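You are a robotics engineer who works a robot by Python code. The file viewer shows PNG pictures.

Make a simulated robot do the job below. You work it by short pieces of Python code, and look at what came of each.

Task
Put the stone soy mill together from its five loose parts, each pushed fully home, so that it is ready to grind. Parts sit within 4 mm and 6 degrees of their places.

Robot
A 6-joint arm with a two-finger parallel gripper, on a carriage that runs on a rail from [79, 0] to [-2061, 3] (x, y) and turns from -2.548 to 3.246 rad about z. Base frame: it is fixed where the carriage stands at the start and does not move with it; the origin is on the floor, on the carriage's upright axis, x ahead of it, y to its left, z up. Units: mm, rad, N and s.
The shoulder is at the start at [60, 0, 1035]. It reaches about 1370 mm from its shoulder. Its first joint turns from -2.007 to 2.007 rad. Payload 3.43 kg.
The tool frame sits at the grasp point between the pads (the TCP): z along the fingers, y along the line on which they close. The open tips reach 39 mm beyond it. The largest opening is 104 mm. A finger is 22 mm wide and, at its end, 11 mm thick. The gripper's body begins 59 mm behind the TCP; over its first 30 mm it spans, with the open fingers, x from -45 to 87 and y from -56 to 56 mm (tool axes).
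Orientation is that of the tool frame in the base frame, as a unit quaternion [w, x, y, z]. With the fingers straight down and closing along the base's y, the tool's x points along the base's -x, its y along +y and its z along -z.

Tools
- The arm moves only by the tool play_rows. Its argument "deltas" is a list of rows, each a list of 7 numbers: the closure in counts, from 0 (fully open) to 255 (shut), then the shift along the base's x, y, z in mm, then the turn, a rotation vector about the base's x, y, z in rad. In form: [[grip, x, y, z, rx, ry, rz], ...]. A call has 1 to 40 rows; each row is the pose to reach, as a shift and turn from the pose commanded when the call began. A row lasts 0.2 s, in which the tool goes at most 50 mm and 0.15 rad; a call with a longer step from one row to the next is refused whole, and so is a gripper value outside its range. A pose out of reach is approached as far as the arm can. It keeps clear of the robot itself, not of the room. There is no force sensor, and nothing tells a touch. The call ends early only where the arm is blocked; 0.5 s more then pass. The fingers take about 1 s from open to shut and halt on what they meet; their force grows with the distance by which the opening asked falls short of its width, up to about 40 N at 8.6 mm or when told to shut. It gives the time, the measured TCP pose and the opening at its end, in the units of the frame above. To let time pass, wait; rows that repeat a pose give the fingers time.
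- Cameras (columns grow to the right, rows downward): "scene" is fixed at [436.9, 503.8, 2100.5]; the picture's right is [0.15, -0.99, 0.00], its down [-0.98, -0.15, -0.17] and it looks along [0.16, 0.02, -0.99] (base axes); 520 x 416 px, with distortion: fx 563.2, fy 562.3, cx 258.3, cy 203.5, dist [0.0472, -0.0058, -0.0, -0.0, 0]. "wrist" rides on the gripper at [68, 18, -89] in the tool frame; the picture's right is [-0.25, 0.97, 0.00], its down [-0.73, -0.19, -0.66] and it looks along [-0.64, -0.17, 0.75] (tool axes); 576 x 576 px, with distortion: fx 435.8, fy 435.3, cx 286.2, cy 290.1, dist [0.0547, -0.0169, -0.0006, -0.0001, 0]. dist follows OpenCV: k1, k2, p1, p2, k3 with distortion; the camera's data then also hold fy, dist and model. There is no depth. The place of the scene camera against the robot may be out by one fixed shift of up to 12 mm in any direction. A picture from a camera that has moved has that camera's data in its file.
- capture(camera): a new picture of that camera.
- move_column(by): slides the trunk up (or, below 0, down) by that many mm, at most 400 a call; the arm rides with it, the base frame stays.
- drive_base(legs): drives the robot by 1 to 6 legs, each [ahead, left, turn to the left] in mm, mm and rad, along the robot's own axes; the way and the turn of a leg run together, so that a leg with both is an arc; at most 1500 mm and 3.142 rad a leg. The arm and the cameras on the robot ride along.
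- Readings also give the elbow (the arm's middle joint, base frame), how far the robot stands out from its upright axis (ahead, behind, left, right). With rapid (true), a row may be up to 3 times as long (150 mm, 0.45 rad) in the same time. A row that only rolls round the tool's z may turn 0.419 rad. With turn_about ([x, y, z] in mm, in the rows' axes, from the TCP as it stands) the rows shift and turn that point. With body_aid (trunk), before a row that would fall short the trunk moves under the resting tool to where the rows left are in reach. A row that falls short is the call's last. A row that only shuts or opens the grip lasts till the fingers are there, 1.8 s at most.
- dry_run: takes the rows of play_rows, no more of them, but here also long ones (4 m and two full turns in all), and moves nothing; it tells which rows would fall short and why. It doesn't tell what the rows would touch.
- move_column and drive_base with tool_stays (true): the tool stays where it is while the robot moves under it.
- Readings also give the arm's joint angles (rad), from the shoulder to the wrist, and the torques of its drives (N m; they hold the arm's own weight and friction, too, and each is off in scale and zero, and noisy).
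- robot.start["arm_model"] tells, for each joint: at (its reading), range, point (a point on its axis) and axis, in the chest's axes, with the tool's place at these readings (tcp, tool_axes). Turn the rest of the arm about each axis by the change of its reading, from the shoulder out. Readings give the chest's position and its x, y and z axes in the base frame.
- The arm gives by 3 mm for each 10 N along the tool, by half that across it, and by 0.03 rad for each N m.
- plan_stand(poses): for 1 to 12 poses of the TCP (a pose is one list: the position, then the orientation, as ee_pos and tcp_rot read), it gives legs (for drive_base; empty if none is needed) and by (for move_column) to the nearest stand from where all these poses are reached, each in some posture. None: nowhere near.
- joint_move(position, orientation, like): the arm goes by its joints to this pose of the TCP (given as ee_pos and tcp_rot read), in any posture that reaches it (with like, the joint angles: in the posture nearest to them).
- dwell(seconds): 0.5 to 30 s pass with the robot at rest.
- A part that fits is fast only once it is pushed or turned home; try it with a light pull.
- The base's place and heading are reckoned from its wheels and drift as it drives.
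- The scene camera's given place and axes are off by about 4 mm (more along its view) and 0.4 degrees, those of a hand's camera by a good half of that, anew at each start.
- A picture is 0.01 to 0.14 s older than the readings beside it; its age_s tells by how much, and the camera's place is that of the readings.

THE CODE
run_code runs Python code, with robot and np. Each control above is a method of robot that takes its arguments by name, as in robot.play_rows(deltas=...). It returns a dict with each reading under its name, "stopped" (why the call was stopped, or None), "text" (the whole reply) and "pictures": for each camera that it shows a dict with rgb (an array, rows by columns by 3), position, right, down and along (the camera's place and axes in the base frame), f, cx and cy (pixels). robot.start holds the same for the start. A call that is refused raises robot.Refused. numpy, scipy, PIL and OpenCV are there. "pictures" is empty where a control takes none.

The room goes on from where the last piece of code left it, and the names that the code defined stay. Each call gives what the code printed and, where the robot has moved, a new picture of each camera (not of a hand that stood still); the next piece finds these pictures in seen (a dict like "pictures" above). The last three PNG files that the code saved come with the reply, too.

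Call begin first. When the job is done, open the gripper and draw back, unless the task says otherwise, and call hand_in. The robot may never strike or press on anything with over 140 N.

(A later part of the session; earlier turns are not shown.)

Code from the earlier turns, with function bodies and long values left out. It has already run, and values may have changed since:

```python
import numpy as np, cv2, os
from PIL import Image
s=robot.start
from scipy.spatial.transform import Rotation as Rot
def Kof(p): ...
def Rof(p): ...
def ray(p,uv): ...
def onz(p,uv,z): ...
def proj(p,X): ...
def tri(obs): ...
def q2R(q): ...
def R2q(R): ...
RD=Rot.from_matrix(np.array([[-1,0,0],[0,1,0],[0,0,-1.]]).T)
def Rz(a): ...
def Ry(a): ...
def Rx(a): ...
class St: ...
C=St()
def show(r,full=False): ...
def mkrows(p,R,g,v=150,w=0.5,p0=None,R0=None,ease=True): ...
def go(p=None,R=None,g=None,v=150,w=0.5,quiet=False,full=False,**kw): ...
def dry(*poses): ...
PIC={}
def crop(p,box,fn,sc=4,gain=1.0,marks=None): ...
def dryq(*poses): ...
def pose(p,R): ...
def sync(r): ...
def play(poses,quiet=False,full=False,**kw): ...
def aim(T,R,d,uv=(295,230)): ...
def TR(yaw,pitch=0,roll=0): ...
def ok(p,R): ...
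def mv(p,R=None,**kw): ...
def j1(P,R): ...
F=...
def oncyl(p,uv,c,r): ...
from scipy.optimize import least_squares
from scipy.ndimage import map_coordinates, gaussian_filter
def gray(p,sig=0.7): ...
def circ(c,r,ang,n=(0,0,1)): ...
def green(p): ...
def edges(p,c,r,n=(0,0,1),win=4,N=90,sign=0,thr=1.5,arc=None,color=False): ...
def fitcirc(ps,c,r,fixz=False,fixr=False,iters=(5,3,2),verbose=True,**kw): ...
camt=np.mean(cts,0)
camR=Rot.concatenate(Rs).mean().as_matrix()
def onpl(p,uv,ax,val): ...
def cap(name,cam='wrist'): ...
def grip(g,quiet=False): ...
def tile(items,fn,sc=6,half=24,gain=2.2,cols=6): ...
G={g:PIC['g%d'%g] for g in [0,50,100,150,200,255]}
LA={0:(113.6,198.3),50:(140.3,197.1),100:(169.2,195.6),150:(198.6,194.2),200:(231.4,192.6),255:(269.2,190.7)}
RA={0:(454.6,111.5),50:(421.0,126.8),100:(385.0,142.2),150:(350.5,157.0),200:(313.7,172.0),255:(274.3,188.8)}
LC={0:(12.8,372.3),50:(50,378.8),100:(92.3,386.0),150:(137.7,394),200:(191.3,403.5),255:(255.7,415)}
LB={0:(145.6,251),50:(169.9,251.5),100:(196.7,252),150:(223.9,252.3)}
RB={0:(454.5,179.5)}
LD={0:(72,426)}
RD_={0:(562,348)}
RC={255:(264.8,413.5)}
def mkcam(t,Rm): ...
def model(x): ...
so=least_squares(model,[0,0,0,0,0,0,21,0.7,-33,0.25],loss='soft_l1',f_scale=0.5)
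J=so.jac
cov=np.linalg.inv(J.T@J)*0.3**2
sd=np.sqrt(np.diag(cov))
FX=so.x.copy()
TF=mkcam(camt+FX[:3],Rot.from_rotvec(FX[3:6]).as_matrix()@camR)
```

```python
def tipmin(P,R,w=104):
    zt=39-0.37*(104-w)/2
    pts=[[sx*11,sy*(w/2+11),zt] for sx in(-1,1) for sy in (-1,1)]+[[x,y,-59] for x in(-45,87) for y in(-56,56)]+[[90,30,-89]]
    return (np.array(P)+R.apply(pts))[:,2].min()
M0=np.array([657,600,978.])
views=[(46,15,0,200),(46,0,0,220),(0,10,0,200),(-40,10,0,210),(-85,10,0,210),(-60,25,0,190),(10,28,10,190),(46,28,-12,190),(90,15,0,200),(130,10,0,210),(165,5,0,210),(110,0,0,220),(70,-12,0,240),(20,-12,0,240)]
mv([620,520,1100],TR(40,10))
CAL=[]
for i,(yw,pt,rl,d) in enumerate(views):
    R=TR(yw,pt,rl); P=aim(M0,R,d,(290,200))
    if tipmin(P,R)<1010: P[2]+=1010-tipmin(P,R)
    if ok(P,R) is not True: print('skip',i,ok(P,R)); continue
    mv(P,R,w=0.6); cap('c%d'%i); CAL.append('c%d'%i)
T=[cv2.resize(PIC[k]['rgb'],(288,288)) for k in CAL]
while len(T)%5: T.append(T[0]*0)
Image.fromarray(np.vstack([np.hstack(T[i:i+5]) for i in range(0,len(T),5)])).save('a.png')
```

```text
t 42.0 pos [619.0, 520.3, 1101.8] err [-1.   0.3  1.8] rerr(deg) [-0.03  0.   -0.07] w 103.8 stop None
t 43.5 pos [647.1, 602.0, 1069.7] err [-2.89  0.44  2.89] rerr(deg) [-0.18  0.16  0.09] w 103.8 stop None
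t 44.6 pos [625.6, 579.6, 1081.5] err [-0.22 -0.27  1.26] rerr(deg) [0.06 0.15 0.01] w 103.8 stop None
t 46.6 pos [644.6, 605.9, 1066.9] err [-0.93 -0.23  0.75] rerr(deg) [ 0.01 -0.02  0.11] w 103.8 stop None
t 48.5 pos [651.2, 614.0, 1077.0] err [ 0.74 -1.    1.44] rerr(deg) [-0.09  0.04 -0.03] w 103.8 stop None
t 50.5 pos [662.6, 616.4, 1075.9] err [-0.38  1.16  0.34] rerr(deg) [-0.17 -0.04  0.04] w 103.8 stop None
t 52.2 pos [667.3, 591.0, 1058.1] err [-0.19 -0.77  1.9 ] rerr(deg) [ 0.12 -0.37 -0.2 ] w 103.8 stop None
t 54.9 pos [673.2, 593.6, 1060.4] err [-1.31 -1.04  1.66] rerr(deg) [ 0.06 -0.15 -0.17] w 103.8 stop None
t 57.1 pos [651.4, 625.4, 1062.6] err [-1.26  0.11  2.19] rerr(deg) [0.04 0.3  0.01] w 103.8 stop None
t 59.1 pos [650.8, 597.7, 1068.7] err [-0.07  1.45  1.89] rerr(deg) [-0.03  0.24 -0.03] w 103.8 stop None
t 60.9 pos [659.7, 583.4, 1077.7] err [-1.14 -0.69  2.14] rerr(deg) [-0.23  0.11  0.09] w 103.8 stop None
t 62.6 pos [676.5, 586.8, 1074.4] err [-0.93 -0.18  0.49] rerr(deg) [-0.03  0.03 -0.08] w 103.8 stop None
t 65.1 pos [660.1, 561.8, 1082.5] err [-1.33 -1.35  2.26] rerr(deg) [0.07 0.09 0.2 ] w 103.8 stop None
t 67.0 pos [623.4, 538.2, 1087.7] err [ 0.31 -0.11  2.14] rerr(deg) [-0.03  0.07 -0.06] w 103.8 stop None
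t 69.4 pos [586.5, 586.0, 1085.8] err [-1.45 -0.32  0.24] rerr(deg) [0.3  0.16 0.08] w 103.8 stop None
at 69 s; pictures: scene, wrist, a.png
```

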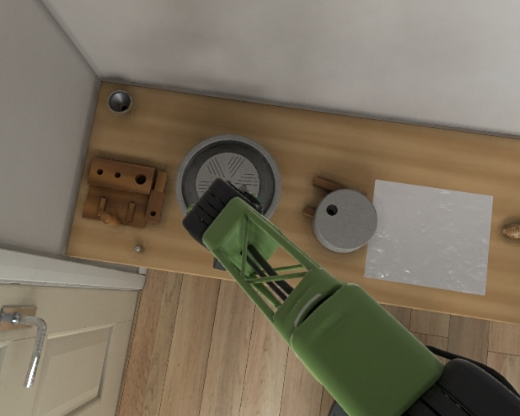

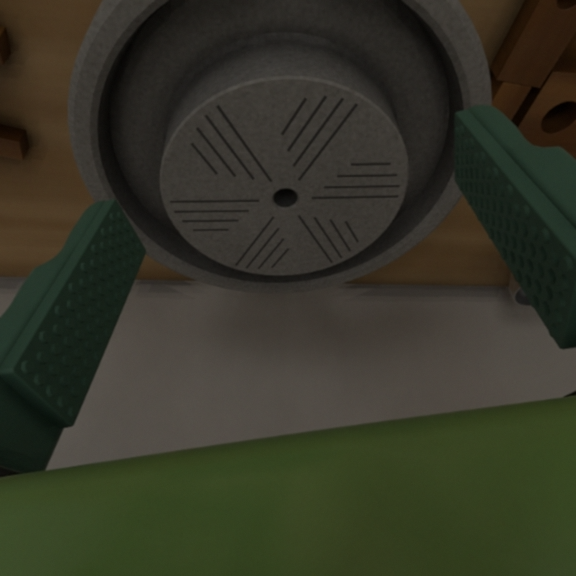

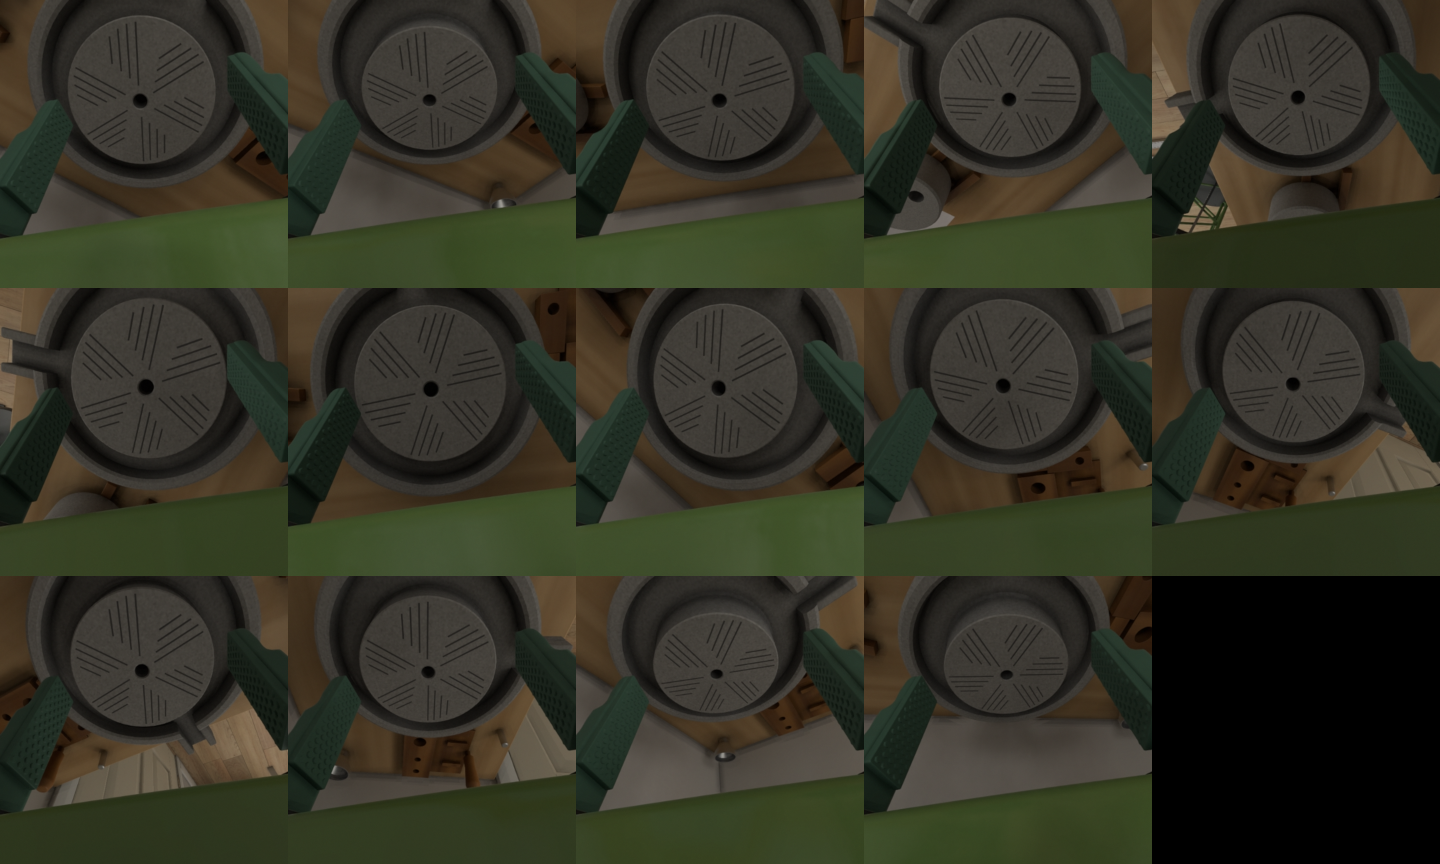

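```python
def rect(p,c,half=70,sc=4,color=False):
    n=int(2*half*sc); xs=(np.arange(n)-n/2)/sc
    X,Y=np.meshgrid(c[0]+xs,c[1]+xs); uv=proj(p,np.c_[X.ravel(),Y.ravel(),np.full(X.size,c[2])]).reshape(n,n,2).astype(np.float32)
    return cv2.remap(p['rgb'] if color else p['rgb'].astype(np.float32).mean(2),uv[...,0],uv[...,1],cv2.INTER_CUBIC)
def hp(a): 
    b=gaussian_filter(a,12); return (gaussian_filter(a,1.5)/(b+1)-1).astype(np.float32)
names=CAL+['m1']; OBS={}
ctr={}
for k in names:
    c,r_,E=fitcirc([PIC[k]],M0,6.5,fixz=True,sign=1,iters=(12,6,3,2),verbose=False); ctr[k]=c
ref=hp(rect(PIC['c6'],ctr['c6'])); yy,xx=np.mgrid[:560,:560]; mask=(((xx-280)**2+(yy-280)**2)<(61*4)**2).astype(np.uint8)
pts=np.array([[0,0]]+[[50*np.cos(a),50*np.sin(a)] for a in np.arange(6)*np.pi/3]+[[25*np.cos(a+.5),25*np.sin(a+.5)] for a in np.arange(6)*np.pi/3])
for k in names:
    im=hp(rect(PIC[k],ctr[k])); H=np.eye(3,dtype=np.float32)
    cc,H=cv2.findTransformECC(ref*mask,im,H,cv2.MOTION_HOMOGRAPHY,(3,200,1e-7),mask,5)
    q=cv2.perspectiveTransform((pts*4+280).reshape(-1,1,2),H.astype(float)).reshape(-1,2)
    X=np.c_[(q-280)/4+ctr[k][:2],np.full(len(q),978.)]; OBS[k]=proj(PIC[k],X); print(k,round(cc,3),ctr[k])
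def toolpose(p,src):
    if src=='cam':
        Rm=Rof(p)@camR.T; R=Rot.from_matrix(Rm); return p['position']-R.apply(camt),R
    if src=='read': return p['tcp'],q2R(p['q'])
    if src=='cmd': return p['cp'],p['cR']
def BA(names,src,sp=0.6,sr=0.1):
    n=len(names); TP=[toolpose(PIC[k],src) for k in names]
    def res(x):
        t=camt+x[:3]; Rm=Rot.from_rotvec(x[3:6]).as_matrix()@camR
        X=np.c_[x[6:6+26].reshape(-1,2),np.full(13,x[32])]; out=[]
        for i,k in enumerate(names):
            d=x[33+6*i:39+6*i]; P,R=TP[i]; R=Rot.from_rotvec(d[3:])*R; P=P+d[:3]
            T=mkcam(P+R.apply(t),R.as_matrix()@Rm); out+= [((proj(T,X)-OBS[k])/0.15).ravel(),d[:3]/sp,np.degrees(d[3:])/sr]
        return np.concatenate(out)
    x0=np.r_[np.zeros(6),(pts+M0[:2]).ravel(),978,np.zeros(6*n)]
    so=least_squares(res,x0,x_scale='jac'); x=so.x; sd=np.sqrt(np.diag(np.linalg.inv(so.jac.T@so.jac)))
    D=x[33:].reshape(-1,6)
    print(src,'cost %.1f'%so.cost,'dt',x[:3],'+-',sd[:3],'dr',np.degrees(x[3:6]),'+-',np.degrees(sd[3:6]),'centre',x[6:8],x[32].round(2),'+-',sd[[6,7,32]],'pose sd',D[:,:3].std(0),np.degrees(D[:,3:].std(0)))
    return x
for src in ['cam','read','cmd']: xb=BA(CAL,src)
```

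```text
c0 0.975 [658.06 596.71 978.  ]
c1 0.956 [657.08 596.07 978.  ]
c2 0.973 [657.96 596.96 978.  ]
c3 0.98 [657.02 598.21 978.  ]
c4 0.983 [657.95 600.58 978.  ]
c5 0.991 [657.02 599.61 978.  ]
c6 1.0 [657.35 598.47 978.  ]
c7 0.977 [658.34 595.21 978.  ]
c8 0.982 [658.95 596.94 978.  ]
c9 0.985 [658.86 598.64 978.  ]
c10 0.982 [660.05 599.63 978.  ]
c11 0.975 [660.02 597.63 978.  ]
c12 0.954 [658.94 596.21 978.  ]
c13 0.935 [656.56 598.74 978.  ]
m1 0.977 [658.69 597.22 978.  ]
cam cost 95.8 dt [-2.24  0.05  0.42] +- [1.21 0.44 2.5 ] dr [-0.18  0.01  0.02] +- [0.05 0.05 0.19] centre [658.44 598.56] 979.67 +- [0.19 0.19 0.79] pose sd [0.63 0.7  0.97] [0.05 0.04 0.12]
read cost 94.5 dt [-5.11  0.19  5.63] +- [1.21 0.44 2.5 ] dr [-0.14  0.01 -0.  ] +- [0.05 0.05 0.19] centre [659.19 599.4 ] 977.38 +- [0.19 0.19 0.79] pose sd [0.84 0.67 0.83] [0.06 0.05 0.09]
cmd cost 65.2 dt [-3.25  0.49  1.48] +- [1.21 0.44 2.51] dr [-0.26  0.02 -0.09] +- [0.05 0.05 0.19] centre [660.03 599.72] 976.78 +- [0.19 0.19 0.79] pose sd [0.41 0.25 0.36] [0.05 0.06 0.08]
at 69 s; pictures: none, as the robot has not moved
```

```python
names=CAL; n=len(names); TP=[toolpose(PIC[k],'cmd') for k in names]
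def resj(x):
    t=camt+x[:3]; Rm=Rot.from_rotvec(x[3:6]).as_matrix()@camR
    X=np.c_[x[6:32].reshape(-1,2),np.full(13,x[32])]; out=[]
    for i,k in enumerate(names):
        d=x[37+6*i:43+6*i]; P,R=TP[i]; R=Rot.from_rotvec(d[3:])*R; P=P+d[:3]
        T=mkcam(P+R.apply(t),R.as_matrix()@Rm); out+= [((proj(T,X)-OBS[k])/0.15).ravel(),d[:3]/0.4,np.degrees(d[3:])/0.08]
    out.append(model(np.r_[x[:6],x[33:37]])/0.7)
    return np.concatenate(out)
x0=np.r_[FX[:6],(pts+M0[:2]).ravel(),978,FX[6:],np.zeros(6*n)]
so=least_squares(resj,x0,x_scale='jac'); x=so.x
print(so.cost,x[:3],np.degrees(x[3:6]),x[6:8],x[32],x[33:37],x[37:].reshape(-1,6)[:,:3].std(0)); print(model(np.r_[x[:6],x[33:37]]).reshape(-1,2).T)
CT=camt+x[:3]; CR=Rot.from_rotvec(x[3:6]).as_matrix()@camR; PAD=x[33:37].copy(); GROOVE=np.c_[x[6:32].reshape(-1,2),np.full(13,x[32])]
TF=mkcam(CT,CR)
def K(p,P=None,R=None):
    "picture with the calibrated camera at the commanded pose"
    if isinstance(p,str): p=PIC[p]
    P=p.get('cp',p['tcp']) if P is None else P; R=p.get('cR',q2R(p['q'])) if R is None else R
    T=dict(p); T['position']=P+R.apply(CT); T['right'],T['down'],T['along']=(R.as_matrix()@CR).T; return T
def KT(p): return K(p,np.zeros(3),Rot.identity())
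def aim(T,R,d,uv=(295,230)):
    n=np.array([(uv[0]-286.2)/435.8,(uv[1]-290.1)/435.3,1]); n/=np.linalg.norm(n)
    return np.array(T)-d*R.apply(CR@n)-R.apply(CT)
cM,rM,_=fitcirc([K(k) for k in CAL],[660,599.7,977],6.5,sign=1)
_=fitcirc([K(k) for k in ['c0','c5','c6','c7']],cM,64,fixz=True,sign=-1)
crop(PIC['c5'],(260,165,330,235),'a.png',12,2.5)
```

```text
97.76986716309794 [-4.09  1.01  2.64] [-0.21  0.03  0.16] [660.   599.77] 976.761901983979 [ 21.21   0.76 -30.39   0.37] [0.41 0.26 0.33]
[[ 0.79 -0.   -0.12  0.15  0.05 -0.66 -0.37 -0.57 -0.27 -0.69 -0.35  0.   -1.27 -0.99 -0.08  0.9   0.74  0.32 -0.15 -0.13 -0.05  0.3  -0.02  0.2
   0.09  1.58]
 [ 0.43  0.39  0.48  0.38  0.28  0.17  0.05 -0.48 -0.34  0.    0.73  0.67 -0.89 -0.85 -0.46 -0.22 -0.08  0.21 -0.09 -0.27 -0.44 -0.42  0.01  1.42
   0.2   0.08]]
c [659.93 599.72 975.82] D 12.78 n [90, 90, 90, 90, 90, 90, 90, 90, 90, 90, 90, 90, 90, 90] mad 0.28
c [660.42 599.74 975.82] D 129.71 n [90, 85, 85, 90] mad 0.38
at 69 s; pictures: a.png
```

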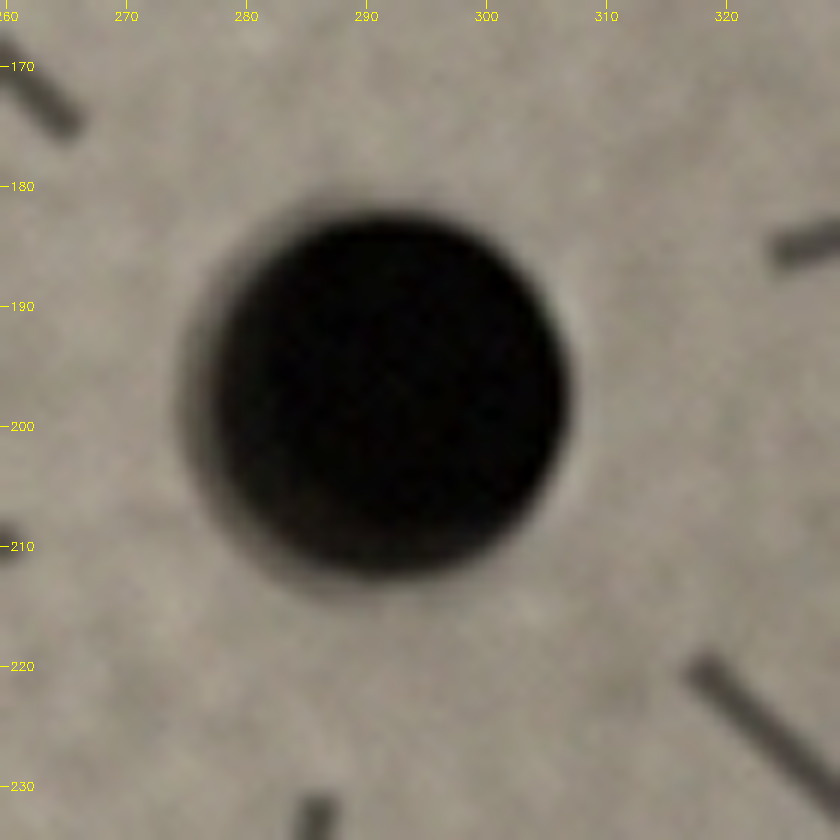

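```python
MILL=np.array([660.0,599.7,976.7])
PIN=np.array([505,773.5,899.])
mv([520,700,1090],TR(46,0))
for i,(yw,pt,d) in enumerate([(46,0,200),(95,0,200),(10,0,200)]):
    R=TR(yw,pt); P=aim(PIN,R,d,(290,160)); print(P,j1(P,R),tipmin(P,R))
    if ok(P,R) is not True: print('skip'); continue
    mv(P,R); cap('p%d'%i)
tile([(PIC[k],proj(K(k),PIN-[0,0,15])) for k in ['p0','p1','p2'] if k in PIC],'a.png',sc=5,half=50,cols=3,gain=1.8)
```

```text
t 71.0 pos [520.2, 699.2, 1091.8] err [ 0.2 -0.8  1.8] rerr(deg) [-0.19  0.17  0.01] w 103.8 stop None
[493.54 762.82 994.38] (-0.287, 835, array([ 493.54,  762.82, 1208.88])) 955.3818589369691
t 72.3 pos [492.8, 764.7, 996.2] err [-0.74  1.88  1.82] rerr(deg) [-0.19  0.17  0.01] w 103.8 stop None
[505.54 757.84 994.38] (-0.271, 836, array([ 505.54,  757.84, 1208.88])) 955.3818589369691
t 74.7 pos [504.9, 758.2, 995.3] err [-0.64  0.36  0.92] rerr(deg) [0.08 0.08 0.11] w 103.8 stop None
[489.45 771.6  994.38] (-0.297, 841, array([ 489.45,  771.6 , 1208.88])) 955.3818589369691
t 78.4 pos [488.6, 771.0, 996.8] err [-0.85 -0.6   2.42] rerr(deg) [-0.1  -0.12 -0.13] w 103.8 stop None
at 78 s; pictures: scene, wrist, a.png
```

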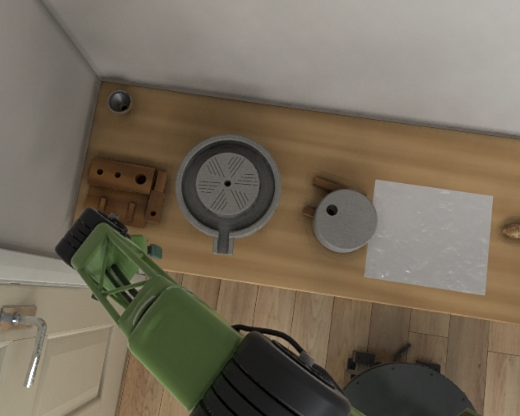

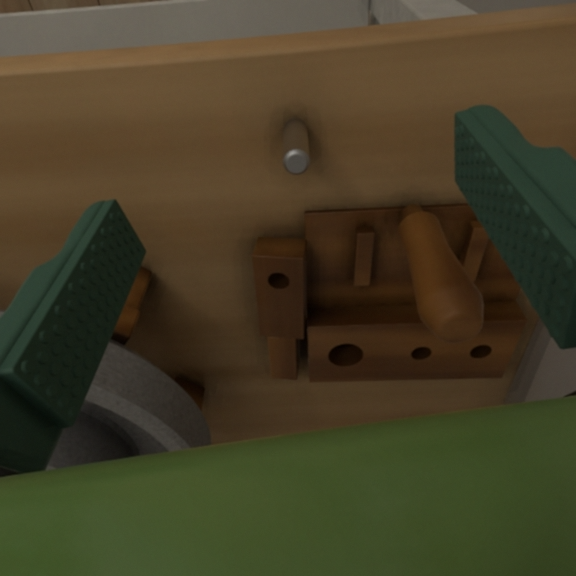

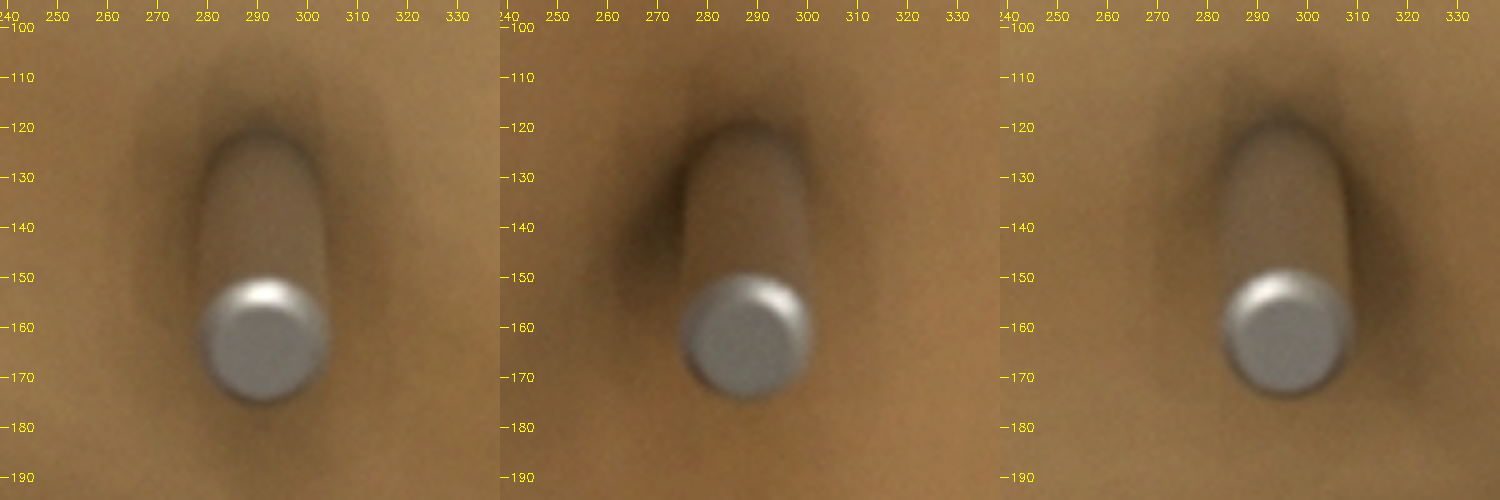

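```python
ps=[K(k) for k in ['p0','p1','p2']]
print(tri(list(zip(ps,[(291.3,165),(288,164),(295.8,163)]))))
cP,rP,E=fitcirc(ps,[505,773.5,897],6,color=True,sign=1,thr=0.5)
cP2,rP2,E=fitcirc(ps+[K('r2',PIC['r2']['tcp']+[0.9,-1.05,-1.54],TR(55,-22))],cP,6,color=True,sign=1,thr=0.5)
for p,uv in zip(ps,[(290,120.5),(287.5,118.5),(295,118.5)]):
    for z in (857,859,861): print(z,np.linalg.norm(onz(p,uv,z)[:2]-cP[:2]).round(2),end='; ')
    print()
# refresh the early pictures with their commanded poses
for k,err,R in [('r1',[-1.38,0.47,2.24],TR(30,12)),('r3',[-2.3,0.3,0.7],TR(35,0)),('r2',[-0.91,1.05,1.54],TR(55,-22)),('s1',[-1.49,-0.26,1.81],TR(35,22)),('s2',[0.19,1.03,1.2],TR(32,28)),('m1',[-0.96,0.43,-0.73],TR(46,22))]:
    PIC[k]['cp']=PIC[k]['tcp']-err; PIC[k]['cR']=R
for k,v in F.items(): print(k,*tri(list(zip([K('r1'),K('r3'),K('r2')],v))))
```

```text
(array([506.59, 775.52, 899.28]), [array([ 0.7, -0.2]), array([-0.8,  0.5]), array([-0.9, -0.3])])
c [506.56 775.39 897.45] D 11.60 n [90, 90, 90] mad 0.20
c [506.56 775.54 897.04] D 11.78 n [90, 90, 90, 90] mad 0.23
857 3.78; 859 4.5; 861 5.22; 
857 4.57; 859 5.29; 861 6.0; 
857 3.92; 859 4.61; 861 5.31; 
crankhole [587.87 760.14 880.19] [array([-0.1,  0.2]), array([-0.2, -0.2]), array([0.4, 0.1])]
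big [659.43 800.48 879.99] [array([ 0.3, -0.1]), array([-0.3,  0.1]), array([ 0., -0.])]
h2 [661.31 852.78 879.97] [array([ 0.3, -0.2]), array([-0.2,  0.1]), array([-0.2,  0. ])]
h3 [663.16 893.03 879.39] [array([ 0.4, -0.3]), array([-0.1,  0.2]), array([-0.3, -0. ])]
pintop [506.97 776.68 896.23] [array([-0.3,  0.1]), array([0.1, 0.1]), array([ 0.3, -0.2])]
pegtop [556.9  837.78 953.96] [array([-0.6,  1.7]), array([ 0.5, -2.1]), array([-0.1,  1.6])]
corner [554.65 779.16 858.96] [array([ 0.5, -0.2]), array([-0.5,  0.2]), array([ 0.2, -0.1])]
crankA [570.73 747.21 877.21] [array([-1. , -0.1]), array([1. , 0.5]), array([-0.3, -0.7])]
crankB [571.72 775.94 880.84] [array([-0.3, -0.4]), array([0.2, 0.7]), array([ 0.1, -0.7])]
crankC [636.93 743.67 877.65] [array([-0.1, -0.4]), array([0.1, 0.6]), array([-0.1, -0.6])]
crankD [638.96 771.98 882.02] [array([0.2, 0.2]), array([-0.3, -0.3]), array([0.2, 0.3])]
tenonE [684.04 765.82 881.18] [array([ 2.5, -0.1]), array([-2.8, -0.6]), array([1.1, 1.2])]
at 78 s; pictures: none, as the robot has not moved
```

```python
PIN=np.array([506.6,775.6,898.5])
def g4w(w): return int(round(np.interp(-w,[-103.9,-83.9,-63.0,-42.8,-22.0,-1.0],[0,50,100,150,200,250])))
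def tipz(w): return 39-0.37*(104-w)/2
R=TR(46,0)
mv([PIN[0],PIN[1],990],R,g=g4w(32))
mv([PIN[0],PIN[1],935],R,v=80); cap('p3')
mv([PIN[0],PIN[1],906.5],R,v=40,full=True); p=cap('p4')
cP,rP,E=fitcirc([K('p4')],PIN-[0,0,1.5],5.9,color=True,sign=1,thr=0.5,fixz=True,iters=(8,4,3))
cP,rP,E=fitcirc([K('p3')],PIN-[0,0,1.5],5.9,color=True,sign=1,thr=0.5,fixz=True,iters=(8,4,3))
crop(p,(180,100,380,300),'a.png',5,2.0,proj(K(p),circ(PIN-[0,0,1.5],6,np.linspace(0,6.28,30))))
```

```text
t 80.4 pos [505.7, 776.4, 991.5] err [-0.9  0.8  1.5] rerr(deg) [-0.11 -0.04 -0.1 ] w 31.9 stop None
t 81.8 pos [506.5, 775.7, 936.3] err [-0.1  0.1  1.3] rerr(deg) [ 0.  -0.  -0.1] w 31.9 stop None
t 83.0 pos [506.1, 774.4, 908.1] err [-0.5 -1.2  1.6] rerr(deg) [-0.   0.  -0.1] w 31.9 stop None
   q [-0.281, 0.815, 0.0, 1.721, -0.003, 0.607, 0.274] tau [0.81, -70.79, -0.52, -10.43, -0.03, -0.07, 0.22] elbow [367.1, 511.7, 1473.0] chest [64.8, 0.5, 1035.4]
c [505.77 775.53 897.  ] D 10.75 n [11] mad 0.30
c [504.92 777.21 897.  ] D 11.45 n [6] mad 0.07
at 83 s; pictures: scene, wrist, a.png
```

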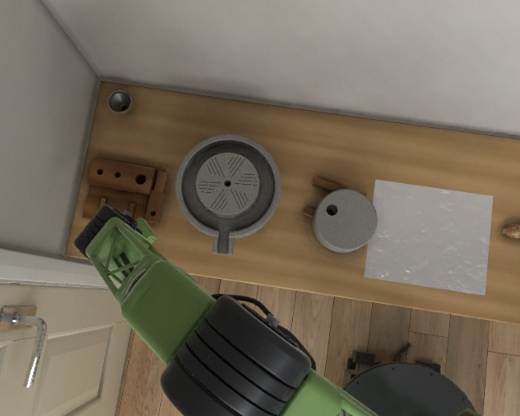

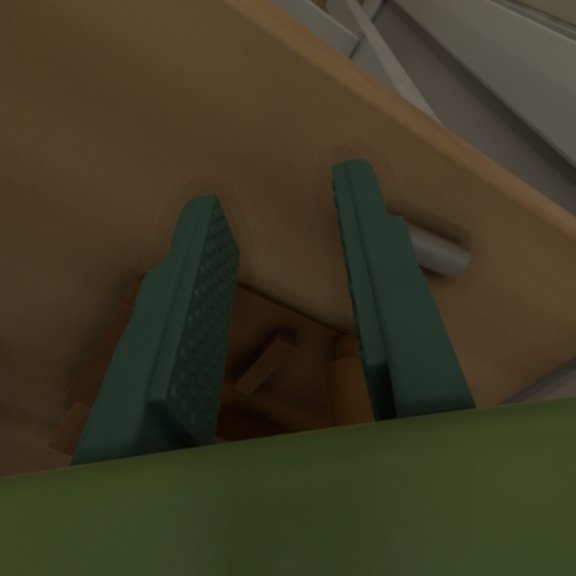

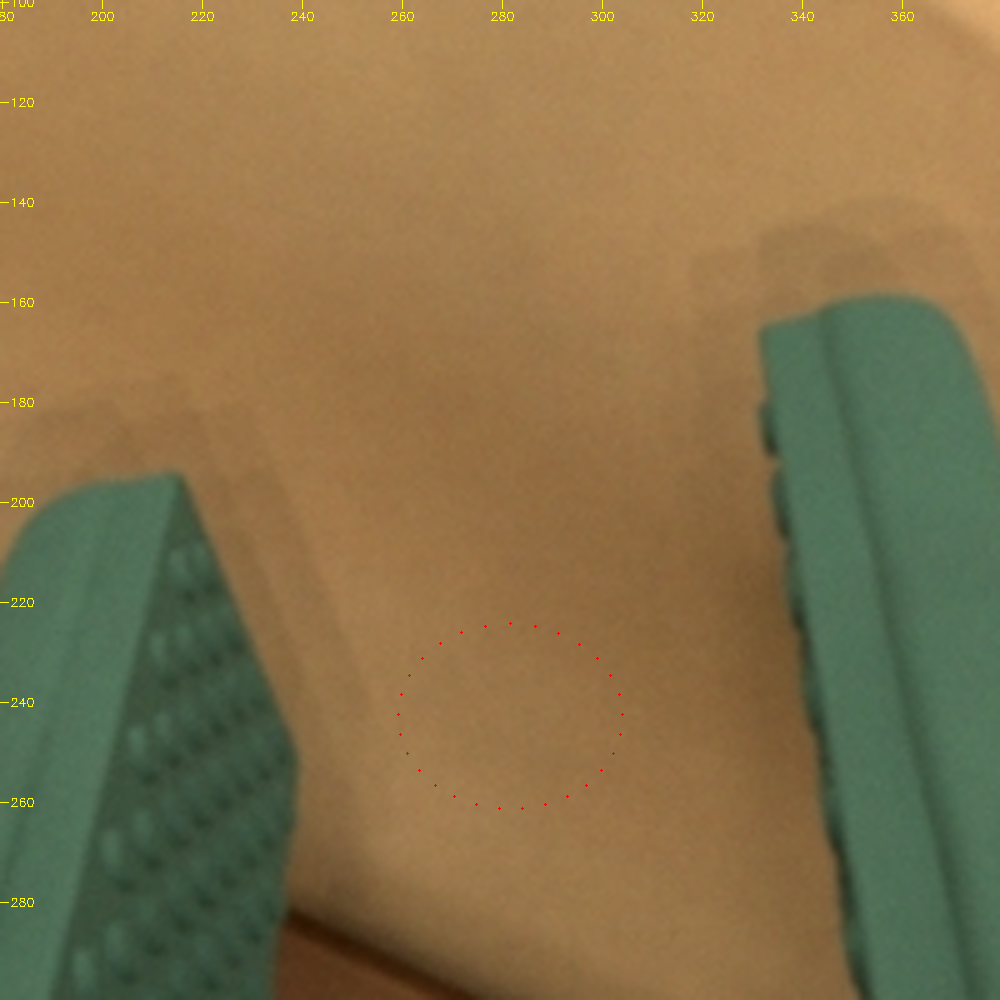

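```python
Image.fromarray(np.clip(np.hstack([PIC['p2']['rgb'],PIC['p3']['rgb'],PIC['p4']['rgb']])*1.6,0,255).astype(np.uint8)).save('a.png')
p=K('p4'); print(onz(p,(465,262),863.5),onz(p,(410,240),863.5))
```

```text
[498.98 850.16 863.5 ] [501.87 826.05 863.5 ]
at 83 s; pictures: a.png
```

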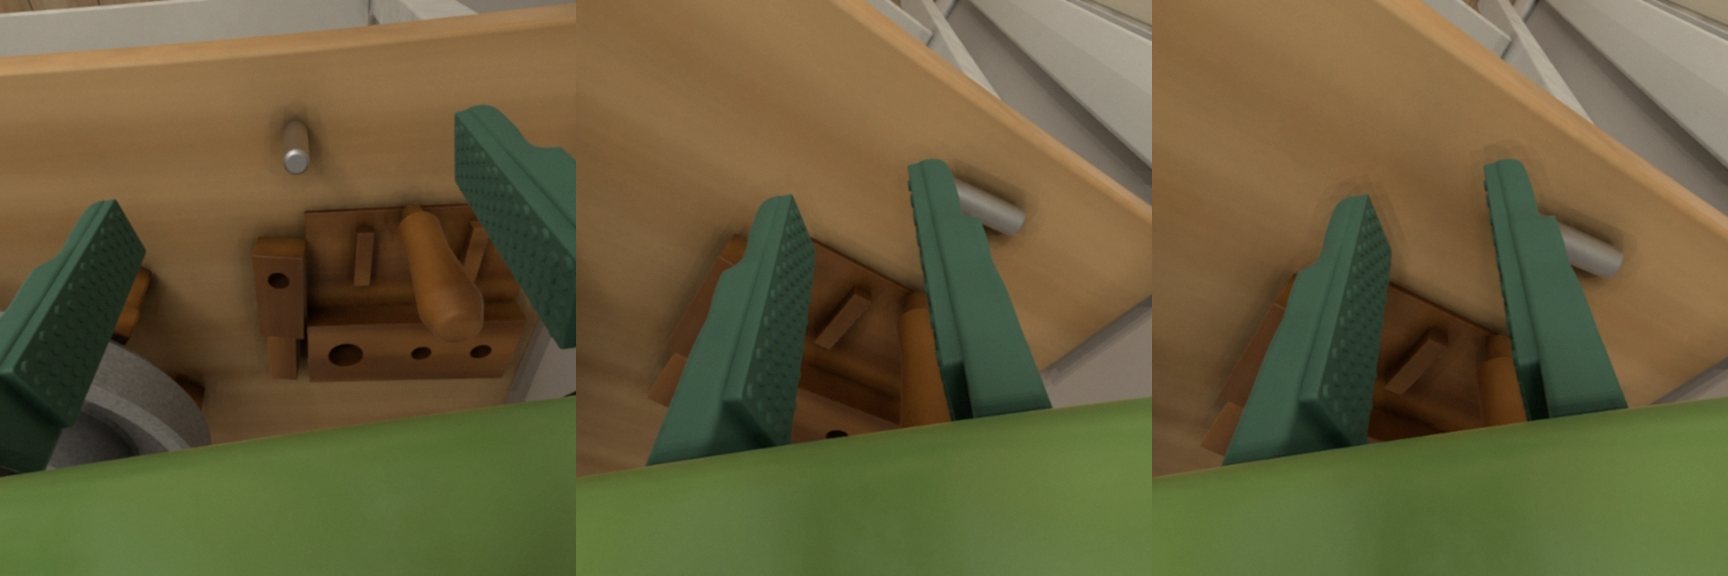

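```python
mv([PIN[0],PIN[1],1010],v=100)
grip(0,True)
PL=np.array([502,830,863.5])
for i,(yw,pt,d,uv) in enumerate([(46,0,235,(330,130)),(10,0,235,(330,130)),(85,0,235,(290,150))]):
    R=TR(yw,pt); P=aim(PL,R,d,uv); P[2]=max(P[2],1012); print(P,j1(P,R),tipmin(P,R))
    if ok(P,R) is not True: print('skip'); continue
    mv(P,R); cap('q%d'%i)
tile([(PIC[k],proj(K(k),PL)) for k in ['q0','q1','q2'] if k in PIC],'a.png',sc=4,half=65,cols=3,gain=1.8)
```

```text
t 84.9 pos [505.2, 775.7, 1012.2] err [-1.4  0.1  2.2] rerr(deg) [-0.   0.  -0.1] w 31.9 stop None
[ 500.64  801.44 1012.  ] (-0.301, 875, array([ 500.64,  801.44, 1226.5 ])) 973.0
t 87.3 pos [499.3, 800.6, 1011.3] err [-1.34 -0.84 -0.7 ] rerr(deg) [-0.06 -0.15 -0.1 ] w 103.9 stop None
[ 484.11  807.69 1012.  ] (-0.322, 873, array([ 484.11,  807.69, 1226.5 ])) 973.0
t 89.3 pos [483.2, 806.9, 1013.0] err [-0.91 -0.79  1.  ] rerr(deg) [ 0.12 -0.1   0.1 ] w 103.9 stop None
[ 496.82  805.01 1012.  ] (-0.307, 877, array([ 496.82,  805.01, 1226.5 ])) 973.0
t 92.8 pos [497.1, 805.1, 1013.7] err [0.28 0.09 1.7 ] rerr(deg) [0.01 0.16 0.06] w 103.9 stop None
at 93 s; pictures: scene, wrist, a.png
```

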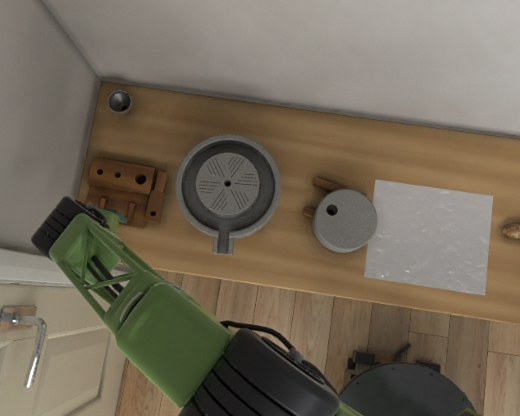

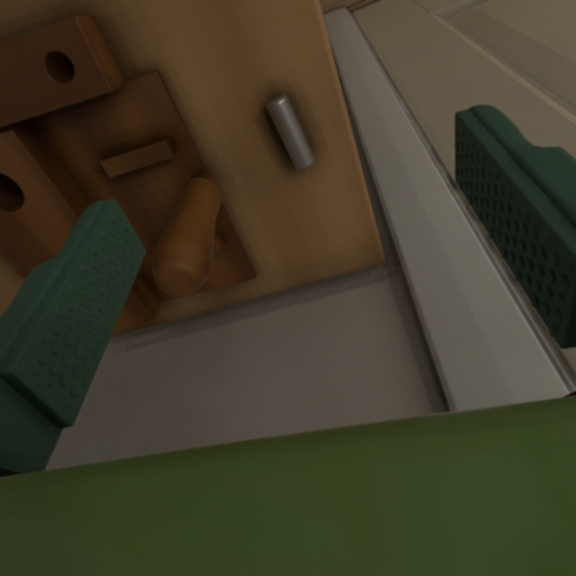

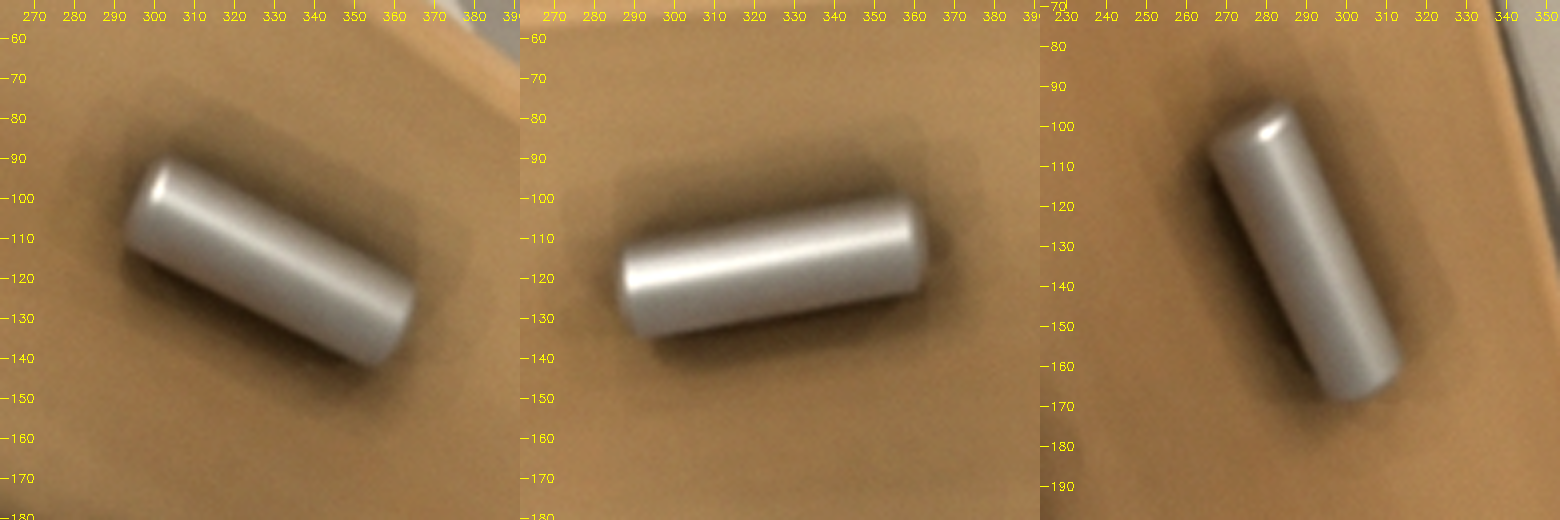

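```python
qs=[K(k) for k in ['q0','q1','q2']]
def sideedges(p,A,B,r,win=4,N=14,color=True,t0=0.15,t1=0.85,sign=1,thr=0.3):
    "silhouette points of a cylinder A-B"
    G_=gray(p); g=(G_[...,0]-G_[...,2]) if color is True else (G_.mean(2) if color is False else color(G_)); M=green(p); out=[]; ax=(B-A)/np.linalg.norm(B-A); ss=np.arange(-win,win+.01,.25)
    for t in np.linspace(t0,t1,N):
        X=A+t*(B-A); nrm=np.cross(ax,X-p['position']); nrm/=np.linalg.norm(nrm); rr=r(t) if callable(r) else r
        for sg in (1,-1):
            a=proj(p,X+sg*rr*nrm); tt=proj(p,X+sg*rr*nrm+ax)-a; tt/=np.linalg.norm(tt); ni=np.array([tt[1],-tt[0]]); ni*=np.sign(ni@(a-proj(p,X)))
            if not(8<a[0]<568 and 8<a[1]<568) or M[int(a[1]),int(a[0])]: continue
            pr=sum(map_coordinates(g,(a+ss[:,None]*ni+k*tt).T[::-1],order=1) for k in (-1,0,1))/3
            d=np.gradient(gaussian_filter(pr,2),.25); d=d*sign if sign else np.abs(d); i=np.argmax(d)
            if 0<i<len(ss)-1 and d[i]>thr: out.append(a+(ss[i]+.125*(d[i-1]-d[i+1])/(d[i-1]-2*d[i]+d[i+1]))*ni)
    return np.array(out).reshape(-1,2)
def linedist(p,e,A,ax):
    d=ray(p,e); n=np.cross(d,ax); n/=np.linalg.norm(n,axis=1)[:,None]; return np.abs(n@(A-p['position']))
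A,ra=tri(list(zip(qs,[(297.5,100.5),(287,123.5),(276.5,101)]))); B,rb=tri(list(zip(qs,[(360.5,132.5),(363,111),(304,163.5)]))); print(A,ra,B,rb,np.linalg.norm(B-A))
for it in range(2):
    E=[sideedges(p,A,B,6) for p in qs]
    def f(x):
        a=np.array([x[0],A[1],x[2]]);b=np.array([x[1],B[1],x[2]]); ax=(b-a)/np.linalg.norm(b-a)
        return np.concatenate([linedist(p,e,a,ax)-x[3] for p,e in zip(qs,E)])
    so=least_squares(f,[A[0],B[0],A[2],6],loss='soft_l1',f_scale=.2); x=so.x; A=np.array([x[0],A[1],x[2]]);B=np.array([x[1],B[1],x[2]]); print(A,B,x[3],np.abs(so.fun).mean())
PA,PB=A,B
# trough rim
ps=[K(k) for k in ['m1','c1','c12','c13','c3','c9']]
print('spout tip',tri([(K('r3'),(84,135)),(K('m1'),(438,7))]))
p=K('m1')
for z in (940,950,960,970): print(z,[np.linalg.norm(onz(p,uv,z)[:2]-MILL[:2]).round(1) for uv in [(153,200),(300,51),(300,346),(446,200)]],[np.linalg.norm(onz(K('c13'),uv,z)[:2]-MILL[:2]).round(1) for uv in [(101,110),(457,100),(285,281)]])
print('walls',onz(K('q2'),(385,262),857.5),onz(K('q2'),(120,334),857.5),onz(K('r1'),(355,425),857.5),onz(K('r1'),(100,385),857.5),onz(K('r1'),(555,25),857.5))
```

```text
[501.02 809.17 872.49] [array([-1.7, -1.4]), array([1.5, 1.1]), array([1.2, 0.3])] [499.59 848.16 865.92] [array([-1.8, -0.4]), array([ 0.4, -0.8]), array([0.5, 1.3])] 39.56865865556215
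[502.18 809.17 871.06] [498.58 848.16 871.06] 6.488561239059575 0.8296213928666363
[502.86 809.17 870.51] [499.18 848.16 870.51] 6.817079185022264 0.5910607243827745
spout tip (array([516.12, 606.19, 943.19]), [array([0.3, 0.2]), array([-0.1, -0.3])])
940 [np.float64(102.1), np.float64(98.5), np.float64(105.8), np.float64(102.1)] [np.float64(97.5), np.float64(98.7), np.float64(116.1)]
950 [np.float64(98.2), np.float64(96.9), np.float64(100.7), np.float64(99.7)] [np.float64(95.9), np.float64(96.2), np.float64(103.6)]
960 [np.float64(94.3), np.float64(95.4), np.float64(95.7), np.float64(97.3)] [np.float64(94.9), np.float64(94.3), np.float64(91.0)]
970 [np.float64(90.4), np.float64(93.9), np.float64(90.6), np.float64(94.9)] [np.float64(94.3), np.float64(93.0), np.float64(78.4)]
walls [470.41 938.88 857.5 ] [683.54 938.12 857.5 ] [849.67 939.45 857.5 ] [877.88 667.96 857.5 ] [471.66 937.38 857.5 ]
at 93 s; pictures: none, as the robot has not moved
```

```python
cap('q3')
def fitlying(p,A,B,z=863.5):
    A=np.array([A[0],A[1],z]);B=np.array([B[0],B[1],z])
    for w in (8,4,3):
        e=sideedges(p,A,B,6,win=w)
        def f(x):
            a=np.array([x[0],A[1],z]);b=np.array([x[1],B[1],z]); return linedist(p,e,a,(b-a)/np.linalg.norm(b-a))-x[2]
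        so=least_squares(f,[A[0],B[0],6],loss='soft_l1',f_scale=.2); x=so.x; A=np.array([x[0],A[1],z]);B=np.array([x[1],B[1],z])
    print(A,B,'r %.2f'%x[2],len(e),'res %.2f'%np.abs(so.fun).mean()); return A,B
for k,a,b in [('q0',(297.5,100.5),(360.5,132.5)),('q1',(287,123.5),(363,111)),('q2',(276.5,101),(304,163.5)),('q3',(276.5,101),(304,163.5))]:
    p=K(k); A=onz(p,a,863.5);B=onz(p,b,863.5); print(k,A,B,end=' -> '); fitlying(p,A,B)
for k in ['p3','p4']:
    p=K(k); fitlying(p,[502,826,0],[499,850,0])
tile([(PIC[k],(290,135)) for k in ['q2','q3']],'a.png',sc=6,half=50,cols=2,gain=1.8)
```

```text
q0 [503.45 811.96 863.5 ] [499.85 849.96 863.5 ] -> [506.44 811.96 863.5 ] [501.08 849.96 863.5 ] r 6.29 28 res 0.38
q1 [503.7 808.2 863.5] [500.82 848.34 863.5 ] -> [505.42 808.2  863.5 ] [502.82 848.34 863.5 ] r 5.87 28 res 0.17
q2 [502.64 811.51 863.5 ] [499.88 848.44 863.5 ] -> [504.57 811.51 863.5 ] [500.49 848.44 863.5 ] r 7.07 28 res 0.07
q3 [502.64 811.51 863.5 ] [499.88 848.44 863.5 ] -> [504.68 811.51 863.5 ] [500.31 848.44 863.5 ] r 7.07 28 res 0.05
[504.75 826.   863.5 ] [498.04 850.   863.5 ] r 5.67 21 res 0.47
[499.62 826.   863.5 ] [500.68 850.   863.5 ] r 6.28 24 res 0.26
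at 93 s; pictures: a.png
```

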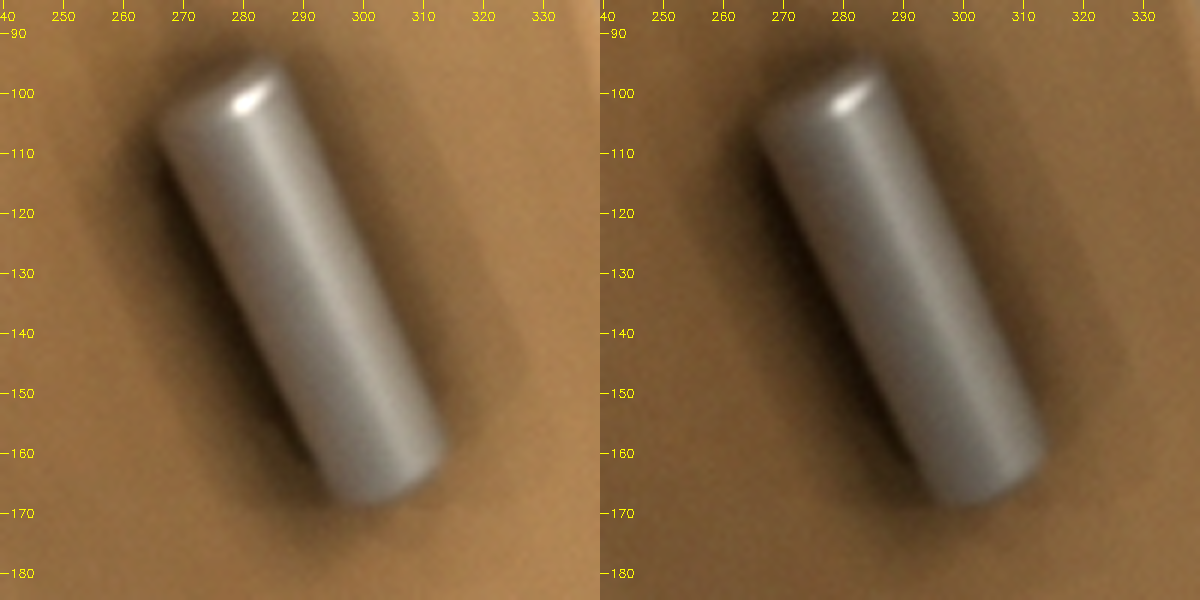

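```python
mv([500,760,1150],TR(60,0))
mv([560,600,1300],TR(50,-15))
R=TR(50,-90); P=[640,640,1560]; print(j1(P,R),ok(P,R))
mv(P,R,full=True,v=200); cap('h1','scene')
R2=R*Rot.from_rotvec([0,0,np.pi/2]); print(ok(P,R2)); mv(P,R2,w=0.7,full=True); cap('h2','scene')
def drawtool(p,P,R,fn,sc=4):
    c=proj(p,np.array(P)+R.apply([0,0,-100])).astype(int); box=(max(c[0]-150,0),max(c[1]-150,0),min(c[0]+150,520),min(c[1]+150,416))
    g=[[x,y,z] for z in range(-260,41,20) for x,y in ([(a,0) for a in range(-100,101,20)] if abs(R.apply([1,0,0])[2])<.5 else [(0,a) for a in range(-100,101,20)])]
    crop(p,box,fn,sc,1.3,proj(p,np.array(P)+R.apply(g)))
drawtool(PIC['h1'],P,R,'a.png'); drawtool(PIC['h2'],P,R2,'b.png')
```

```text
t 94.4 pos [500.6, 760.1, 1151.5] err [0.6 0.1 1.5] rerr(deg) [0.08 0.31 0.16] w 103.9 stop None
t 96.6 pos [560.2, 600.4, 1301.7] err [0.2 0.4 1.7] rerr(deg) [-0.04  0.01  0.13] w 103.9 stop None
(-0.04, 786, array([ 502.12,  475.68, 1560.  ])) would fall short: row 1 (row 1: the arm can't take that pose from this posture; short by 95.0 mm and 0.454 rad; another posture of the arm reaches the last pose; with body_aid the robot looks for a place from which the rows are in reach)
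NOT REACHABLE [640, 640, 1560] would fall short: row 1 (row 1: the arm can't take that pose from this posture; short by 95.0 mm and 0.454 rad; another posture of the arm reaches the last pose; with body_aid the robot looks for a place from which the rows are in reach)
Traceback (most recent call last):
  File "code32", line 5, in <module>
    mv(P,R,full=True,v=200); cap('h1','scene')
    ~~^^^^^^^^^^^^^^^^^^^^^
  File "code10", line 11, in mv
    print('NOT REACHABLE',p,o); raise RuntimeError('unreach')
                                ^^^^^^^^^^^^^^^^^^^^^^^^^^^^^
RuntimeError: unreach
at 97 s; pictures: scene, wrist
```

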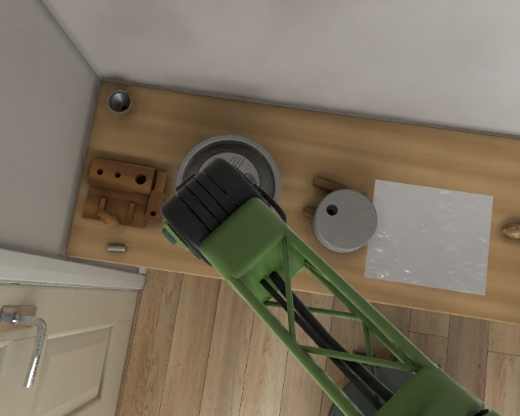

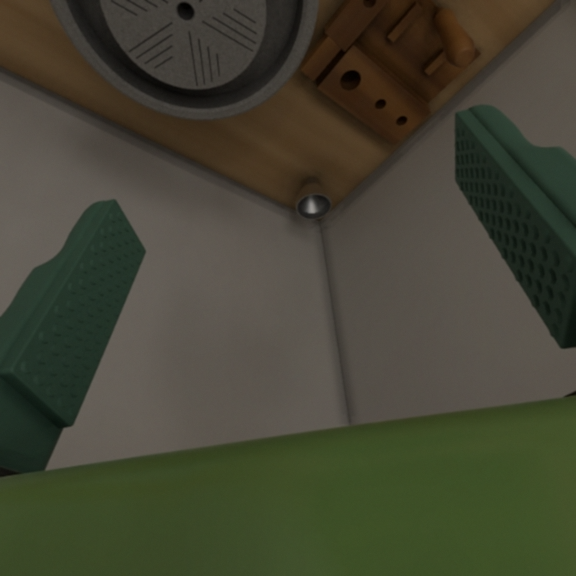

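```python
AM=s['arm_model']; JI=[0,1,3,4,5,6]
Q0=np.array(AM['at'])[JI]; JP=np.array(AM['point'])[JI]; JA=np.array(AM['axis'])[JI]; JA/=np.linalg.norm(JA,axis=1)[:,None]; JR=np.array(AM['range'])[JI]
def fk(q,allp=False):
    Rm=Rot.identity(); t=np.zeros(3); ps=[]; axs=[]
    for i in range(6):
        p=Rm.apply(JP[i])+t; a=Rm.apply(JA[i]); ps.append(p); axs.append(a); Ri=Rot.from_rotvec(a*(q[i]-Q0[i])); Rm=Ri*Rm; t=Ri.apply(t-p)+p
    Cc=Rot.from_matrix(np.array(C.last['chest axes']).T); c0=np.array(C.last['chest position'])
    P=Cc.apply(Rm.apply(AM['tcp'])+t)+c0; R=Cc*Rm*RD
    return (P,R,Cc.apply(np.array(ps))+c0,Cc.apply(np.array(axs))) if allp else (P,R)
def ik(P,R,q):
    q=np.array(q,float)
    for it in range(60):
        p,r,ps,axs=fk(q,True); e=np.r_[np.array(P)-p,(R*r.inv()).as_rotvec()*300]
        if np.linalg.norm(e)<0.02: break
        J=np.vstack([np.cross(axs,p-ps).T,axs.T*300]); dq=np.linalg.solve(J.T@J+np.eye(6)*1,J.T@e); q+=dq*min(1,0.3/np.abs(dq).max())
    return q,np.linalg.norm(e)
def qnow(): return np.array(C.last['joint angles'])[JI]
def trace(*poses,q=None,p0=None,R0=None):
    q=qnow() if q is None else q; p0=C.p if p0 is None else p0; R0=C.R if R0 is None else R0
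    for P,R in poses:
        Q=[];em=0
        for p,r,_ in mkrows(P,R,0,150,0.4,p0,R0): q,e=ik(p,r,q); Q.append(q); em=max(em,e)
        Q=np.array(Q); p0,R0=np.array(P,float),R
        print('end',q,'min|j5| %.2f'%np.abs(Q[:,4]).min(),'j1 range',Q[:,0].min().round(2),Q[:,0].max().round(2),'LIMIT' if ((Q<JR[:,0])|(Q>JR[:,1])).any() else '','ERR' if em>1 else '')
    return q
print(fk(qnow())[0],C.p)
R=TR(-50,90); W=np.array([600,480,1500.]); P=W+R.apply([0,0,214.5]); R2=R*Rot.from_rotvec([0,0,-np.pi/2]); R3=R*Rot.from_rotvec([0,0,np.pi/2])
trace(([560,560,1300],TR(0,10)),(P,R),(P,R2)); trace(([560,560,1300],TR(0,10)),(P,R),(P,R3)); print(P)
```

```text
[ 560.33  600.53 1301.6 ] [ 560.  600. 1300.]
end [-0.02  0.35  1.67  0.13  1.25  0.76] min|j5| 0.83 j1 range -0.1 -0.02  
end [0.07 0.28 1.8  1.58 1.55 1.06] min|j5| 1.27 j1 range -0.01 0.09  
end [ 0.07  0.28  1.8   1.58  1.55 -0.51] min|j5| 1.55 j1 range 0.07 0.07  
end [-0.02  0.35  1.67  0.13  1.25  0.76] min|j5| 0.83 j1 range -0.1 -0.02  
end [0.07 0.28 1.8  1.58 1.55 1.06] min|j5| 1.27 j1 range -0.01 0.09  
end [0.07 0.28 1.8  1.58 1.55 2.63] min|j5| 1.55 j1 range 0.07 0.07  
[ 462.12  644.32 1500.  ]
at 97 s; pictures: none, as the robot has not moved
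```

```python
def drawtool(p,P,R,fn,sc=4):
    c=proj(p,np.array(P)+R.apply([0,0,-100])).astype(int); box=(max(c[0]-170,0),max(c[1]-170,0),min(c[0]+170,520),min(c[1]+170,416))
    g=[[x,y,z] for z in range(-260,41,20) for x,y in ([(a,0) for a in range(-100,101,20)] if abs(R.apply([1,0,0])[2])<.5 else [(0,a) for a in range(-100,101,20)])]
    crop(p,box,fn,sc,1.3,proj(p,np.array(P)+R.apply(g)))
mv([560,560,1300],TR(0,10)); mv(P,R,v=200,full=True); cap('h1','scene'); mv(P,R2,w=0.7); cap('h2','scene')
drawtool(PIC['h1'],P,R,'a.png',3); drawtool(PIC['h2'],P,R2,'b.png',3)
```

```text
t 99.3 pos [559.8, 561.1, 1302.1] err [-0.2  1.1  2.1] rerr(deg) [ 0.   0.1 -0. ] w 103.9 stop None
t 103.5 pos [460.5, 645.4, 1502.3] err [-1.62  1.08  2.3 ] rerr(deg) [-0.18 -0.19 -0.12] w 103.9 stop None
   q [0.065, 0.278, 0.0, 1.801, 1.583, 1.543, 1.061] tau [0.56, -42.55, -0.49, -14.77, 1.2, 0.83, 0.1] elbow [282.0, 199.2, 1687.9] chest [64.9, 0.6, 1035.4]
t 106.5 pos [460.8, 642.9, 1502.5] err [-1.32 -1.42  2.5 ] rerr(deg) [-0.05 -0.1  -0.05] w 103.9 stop None
at 106 s; pictures: scene, wrist, a.png, b.png
```

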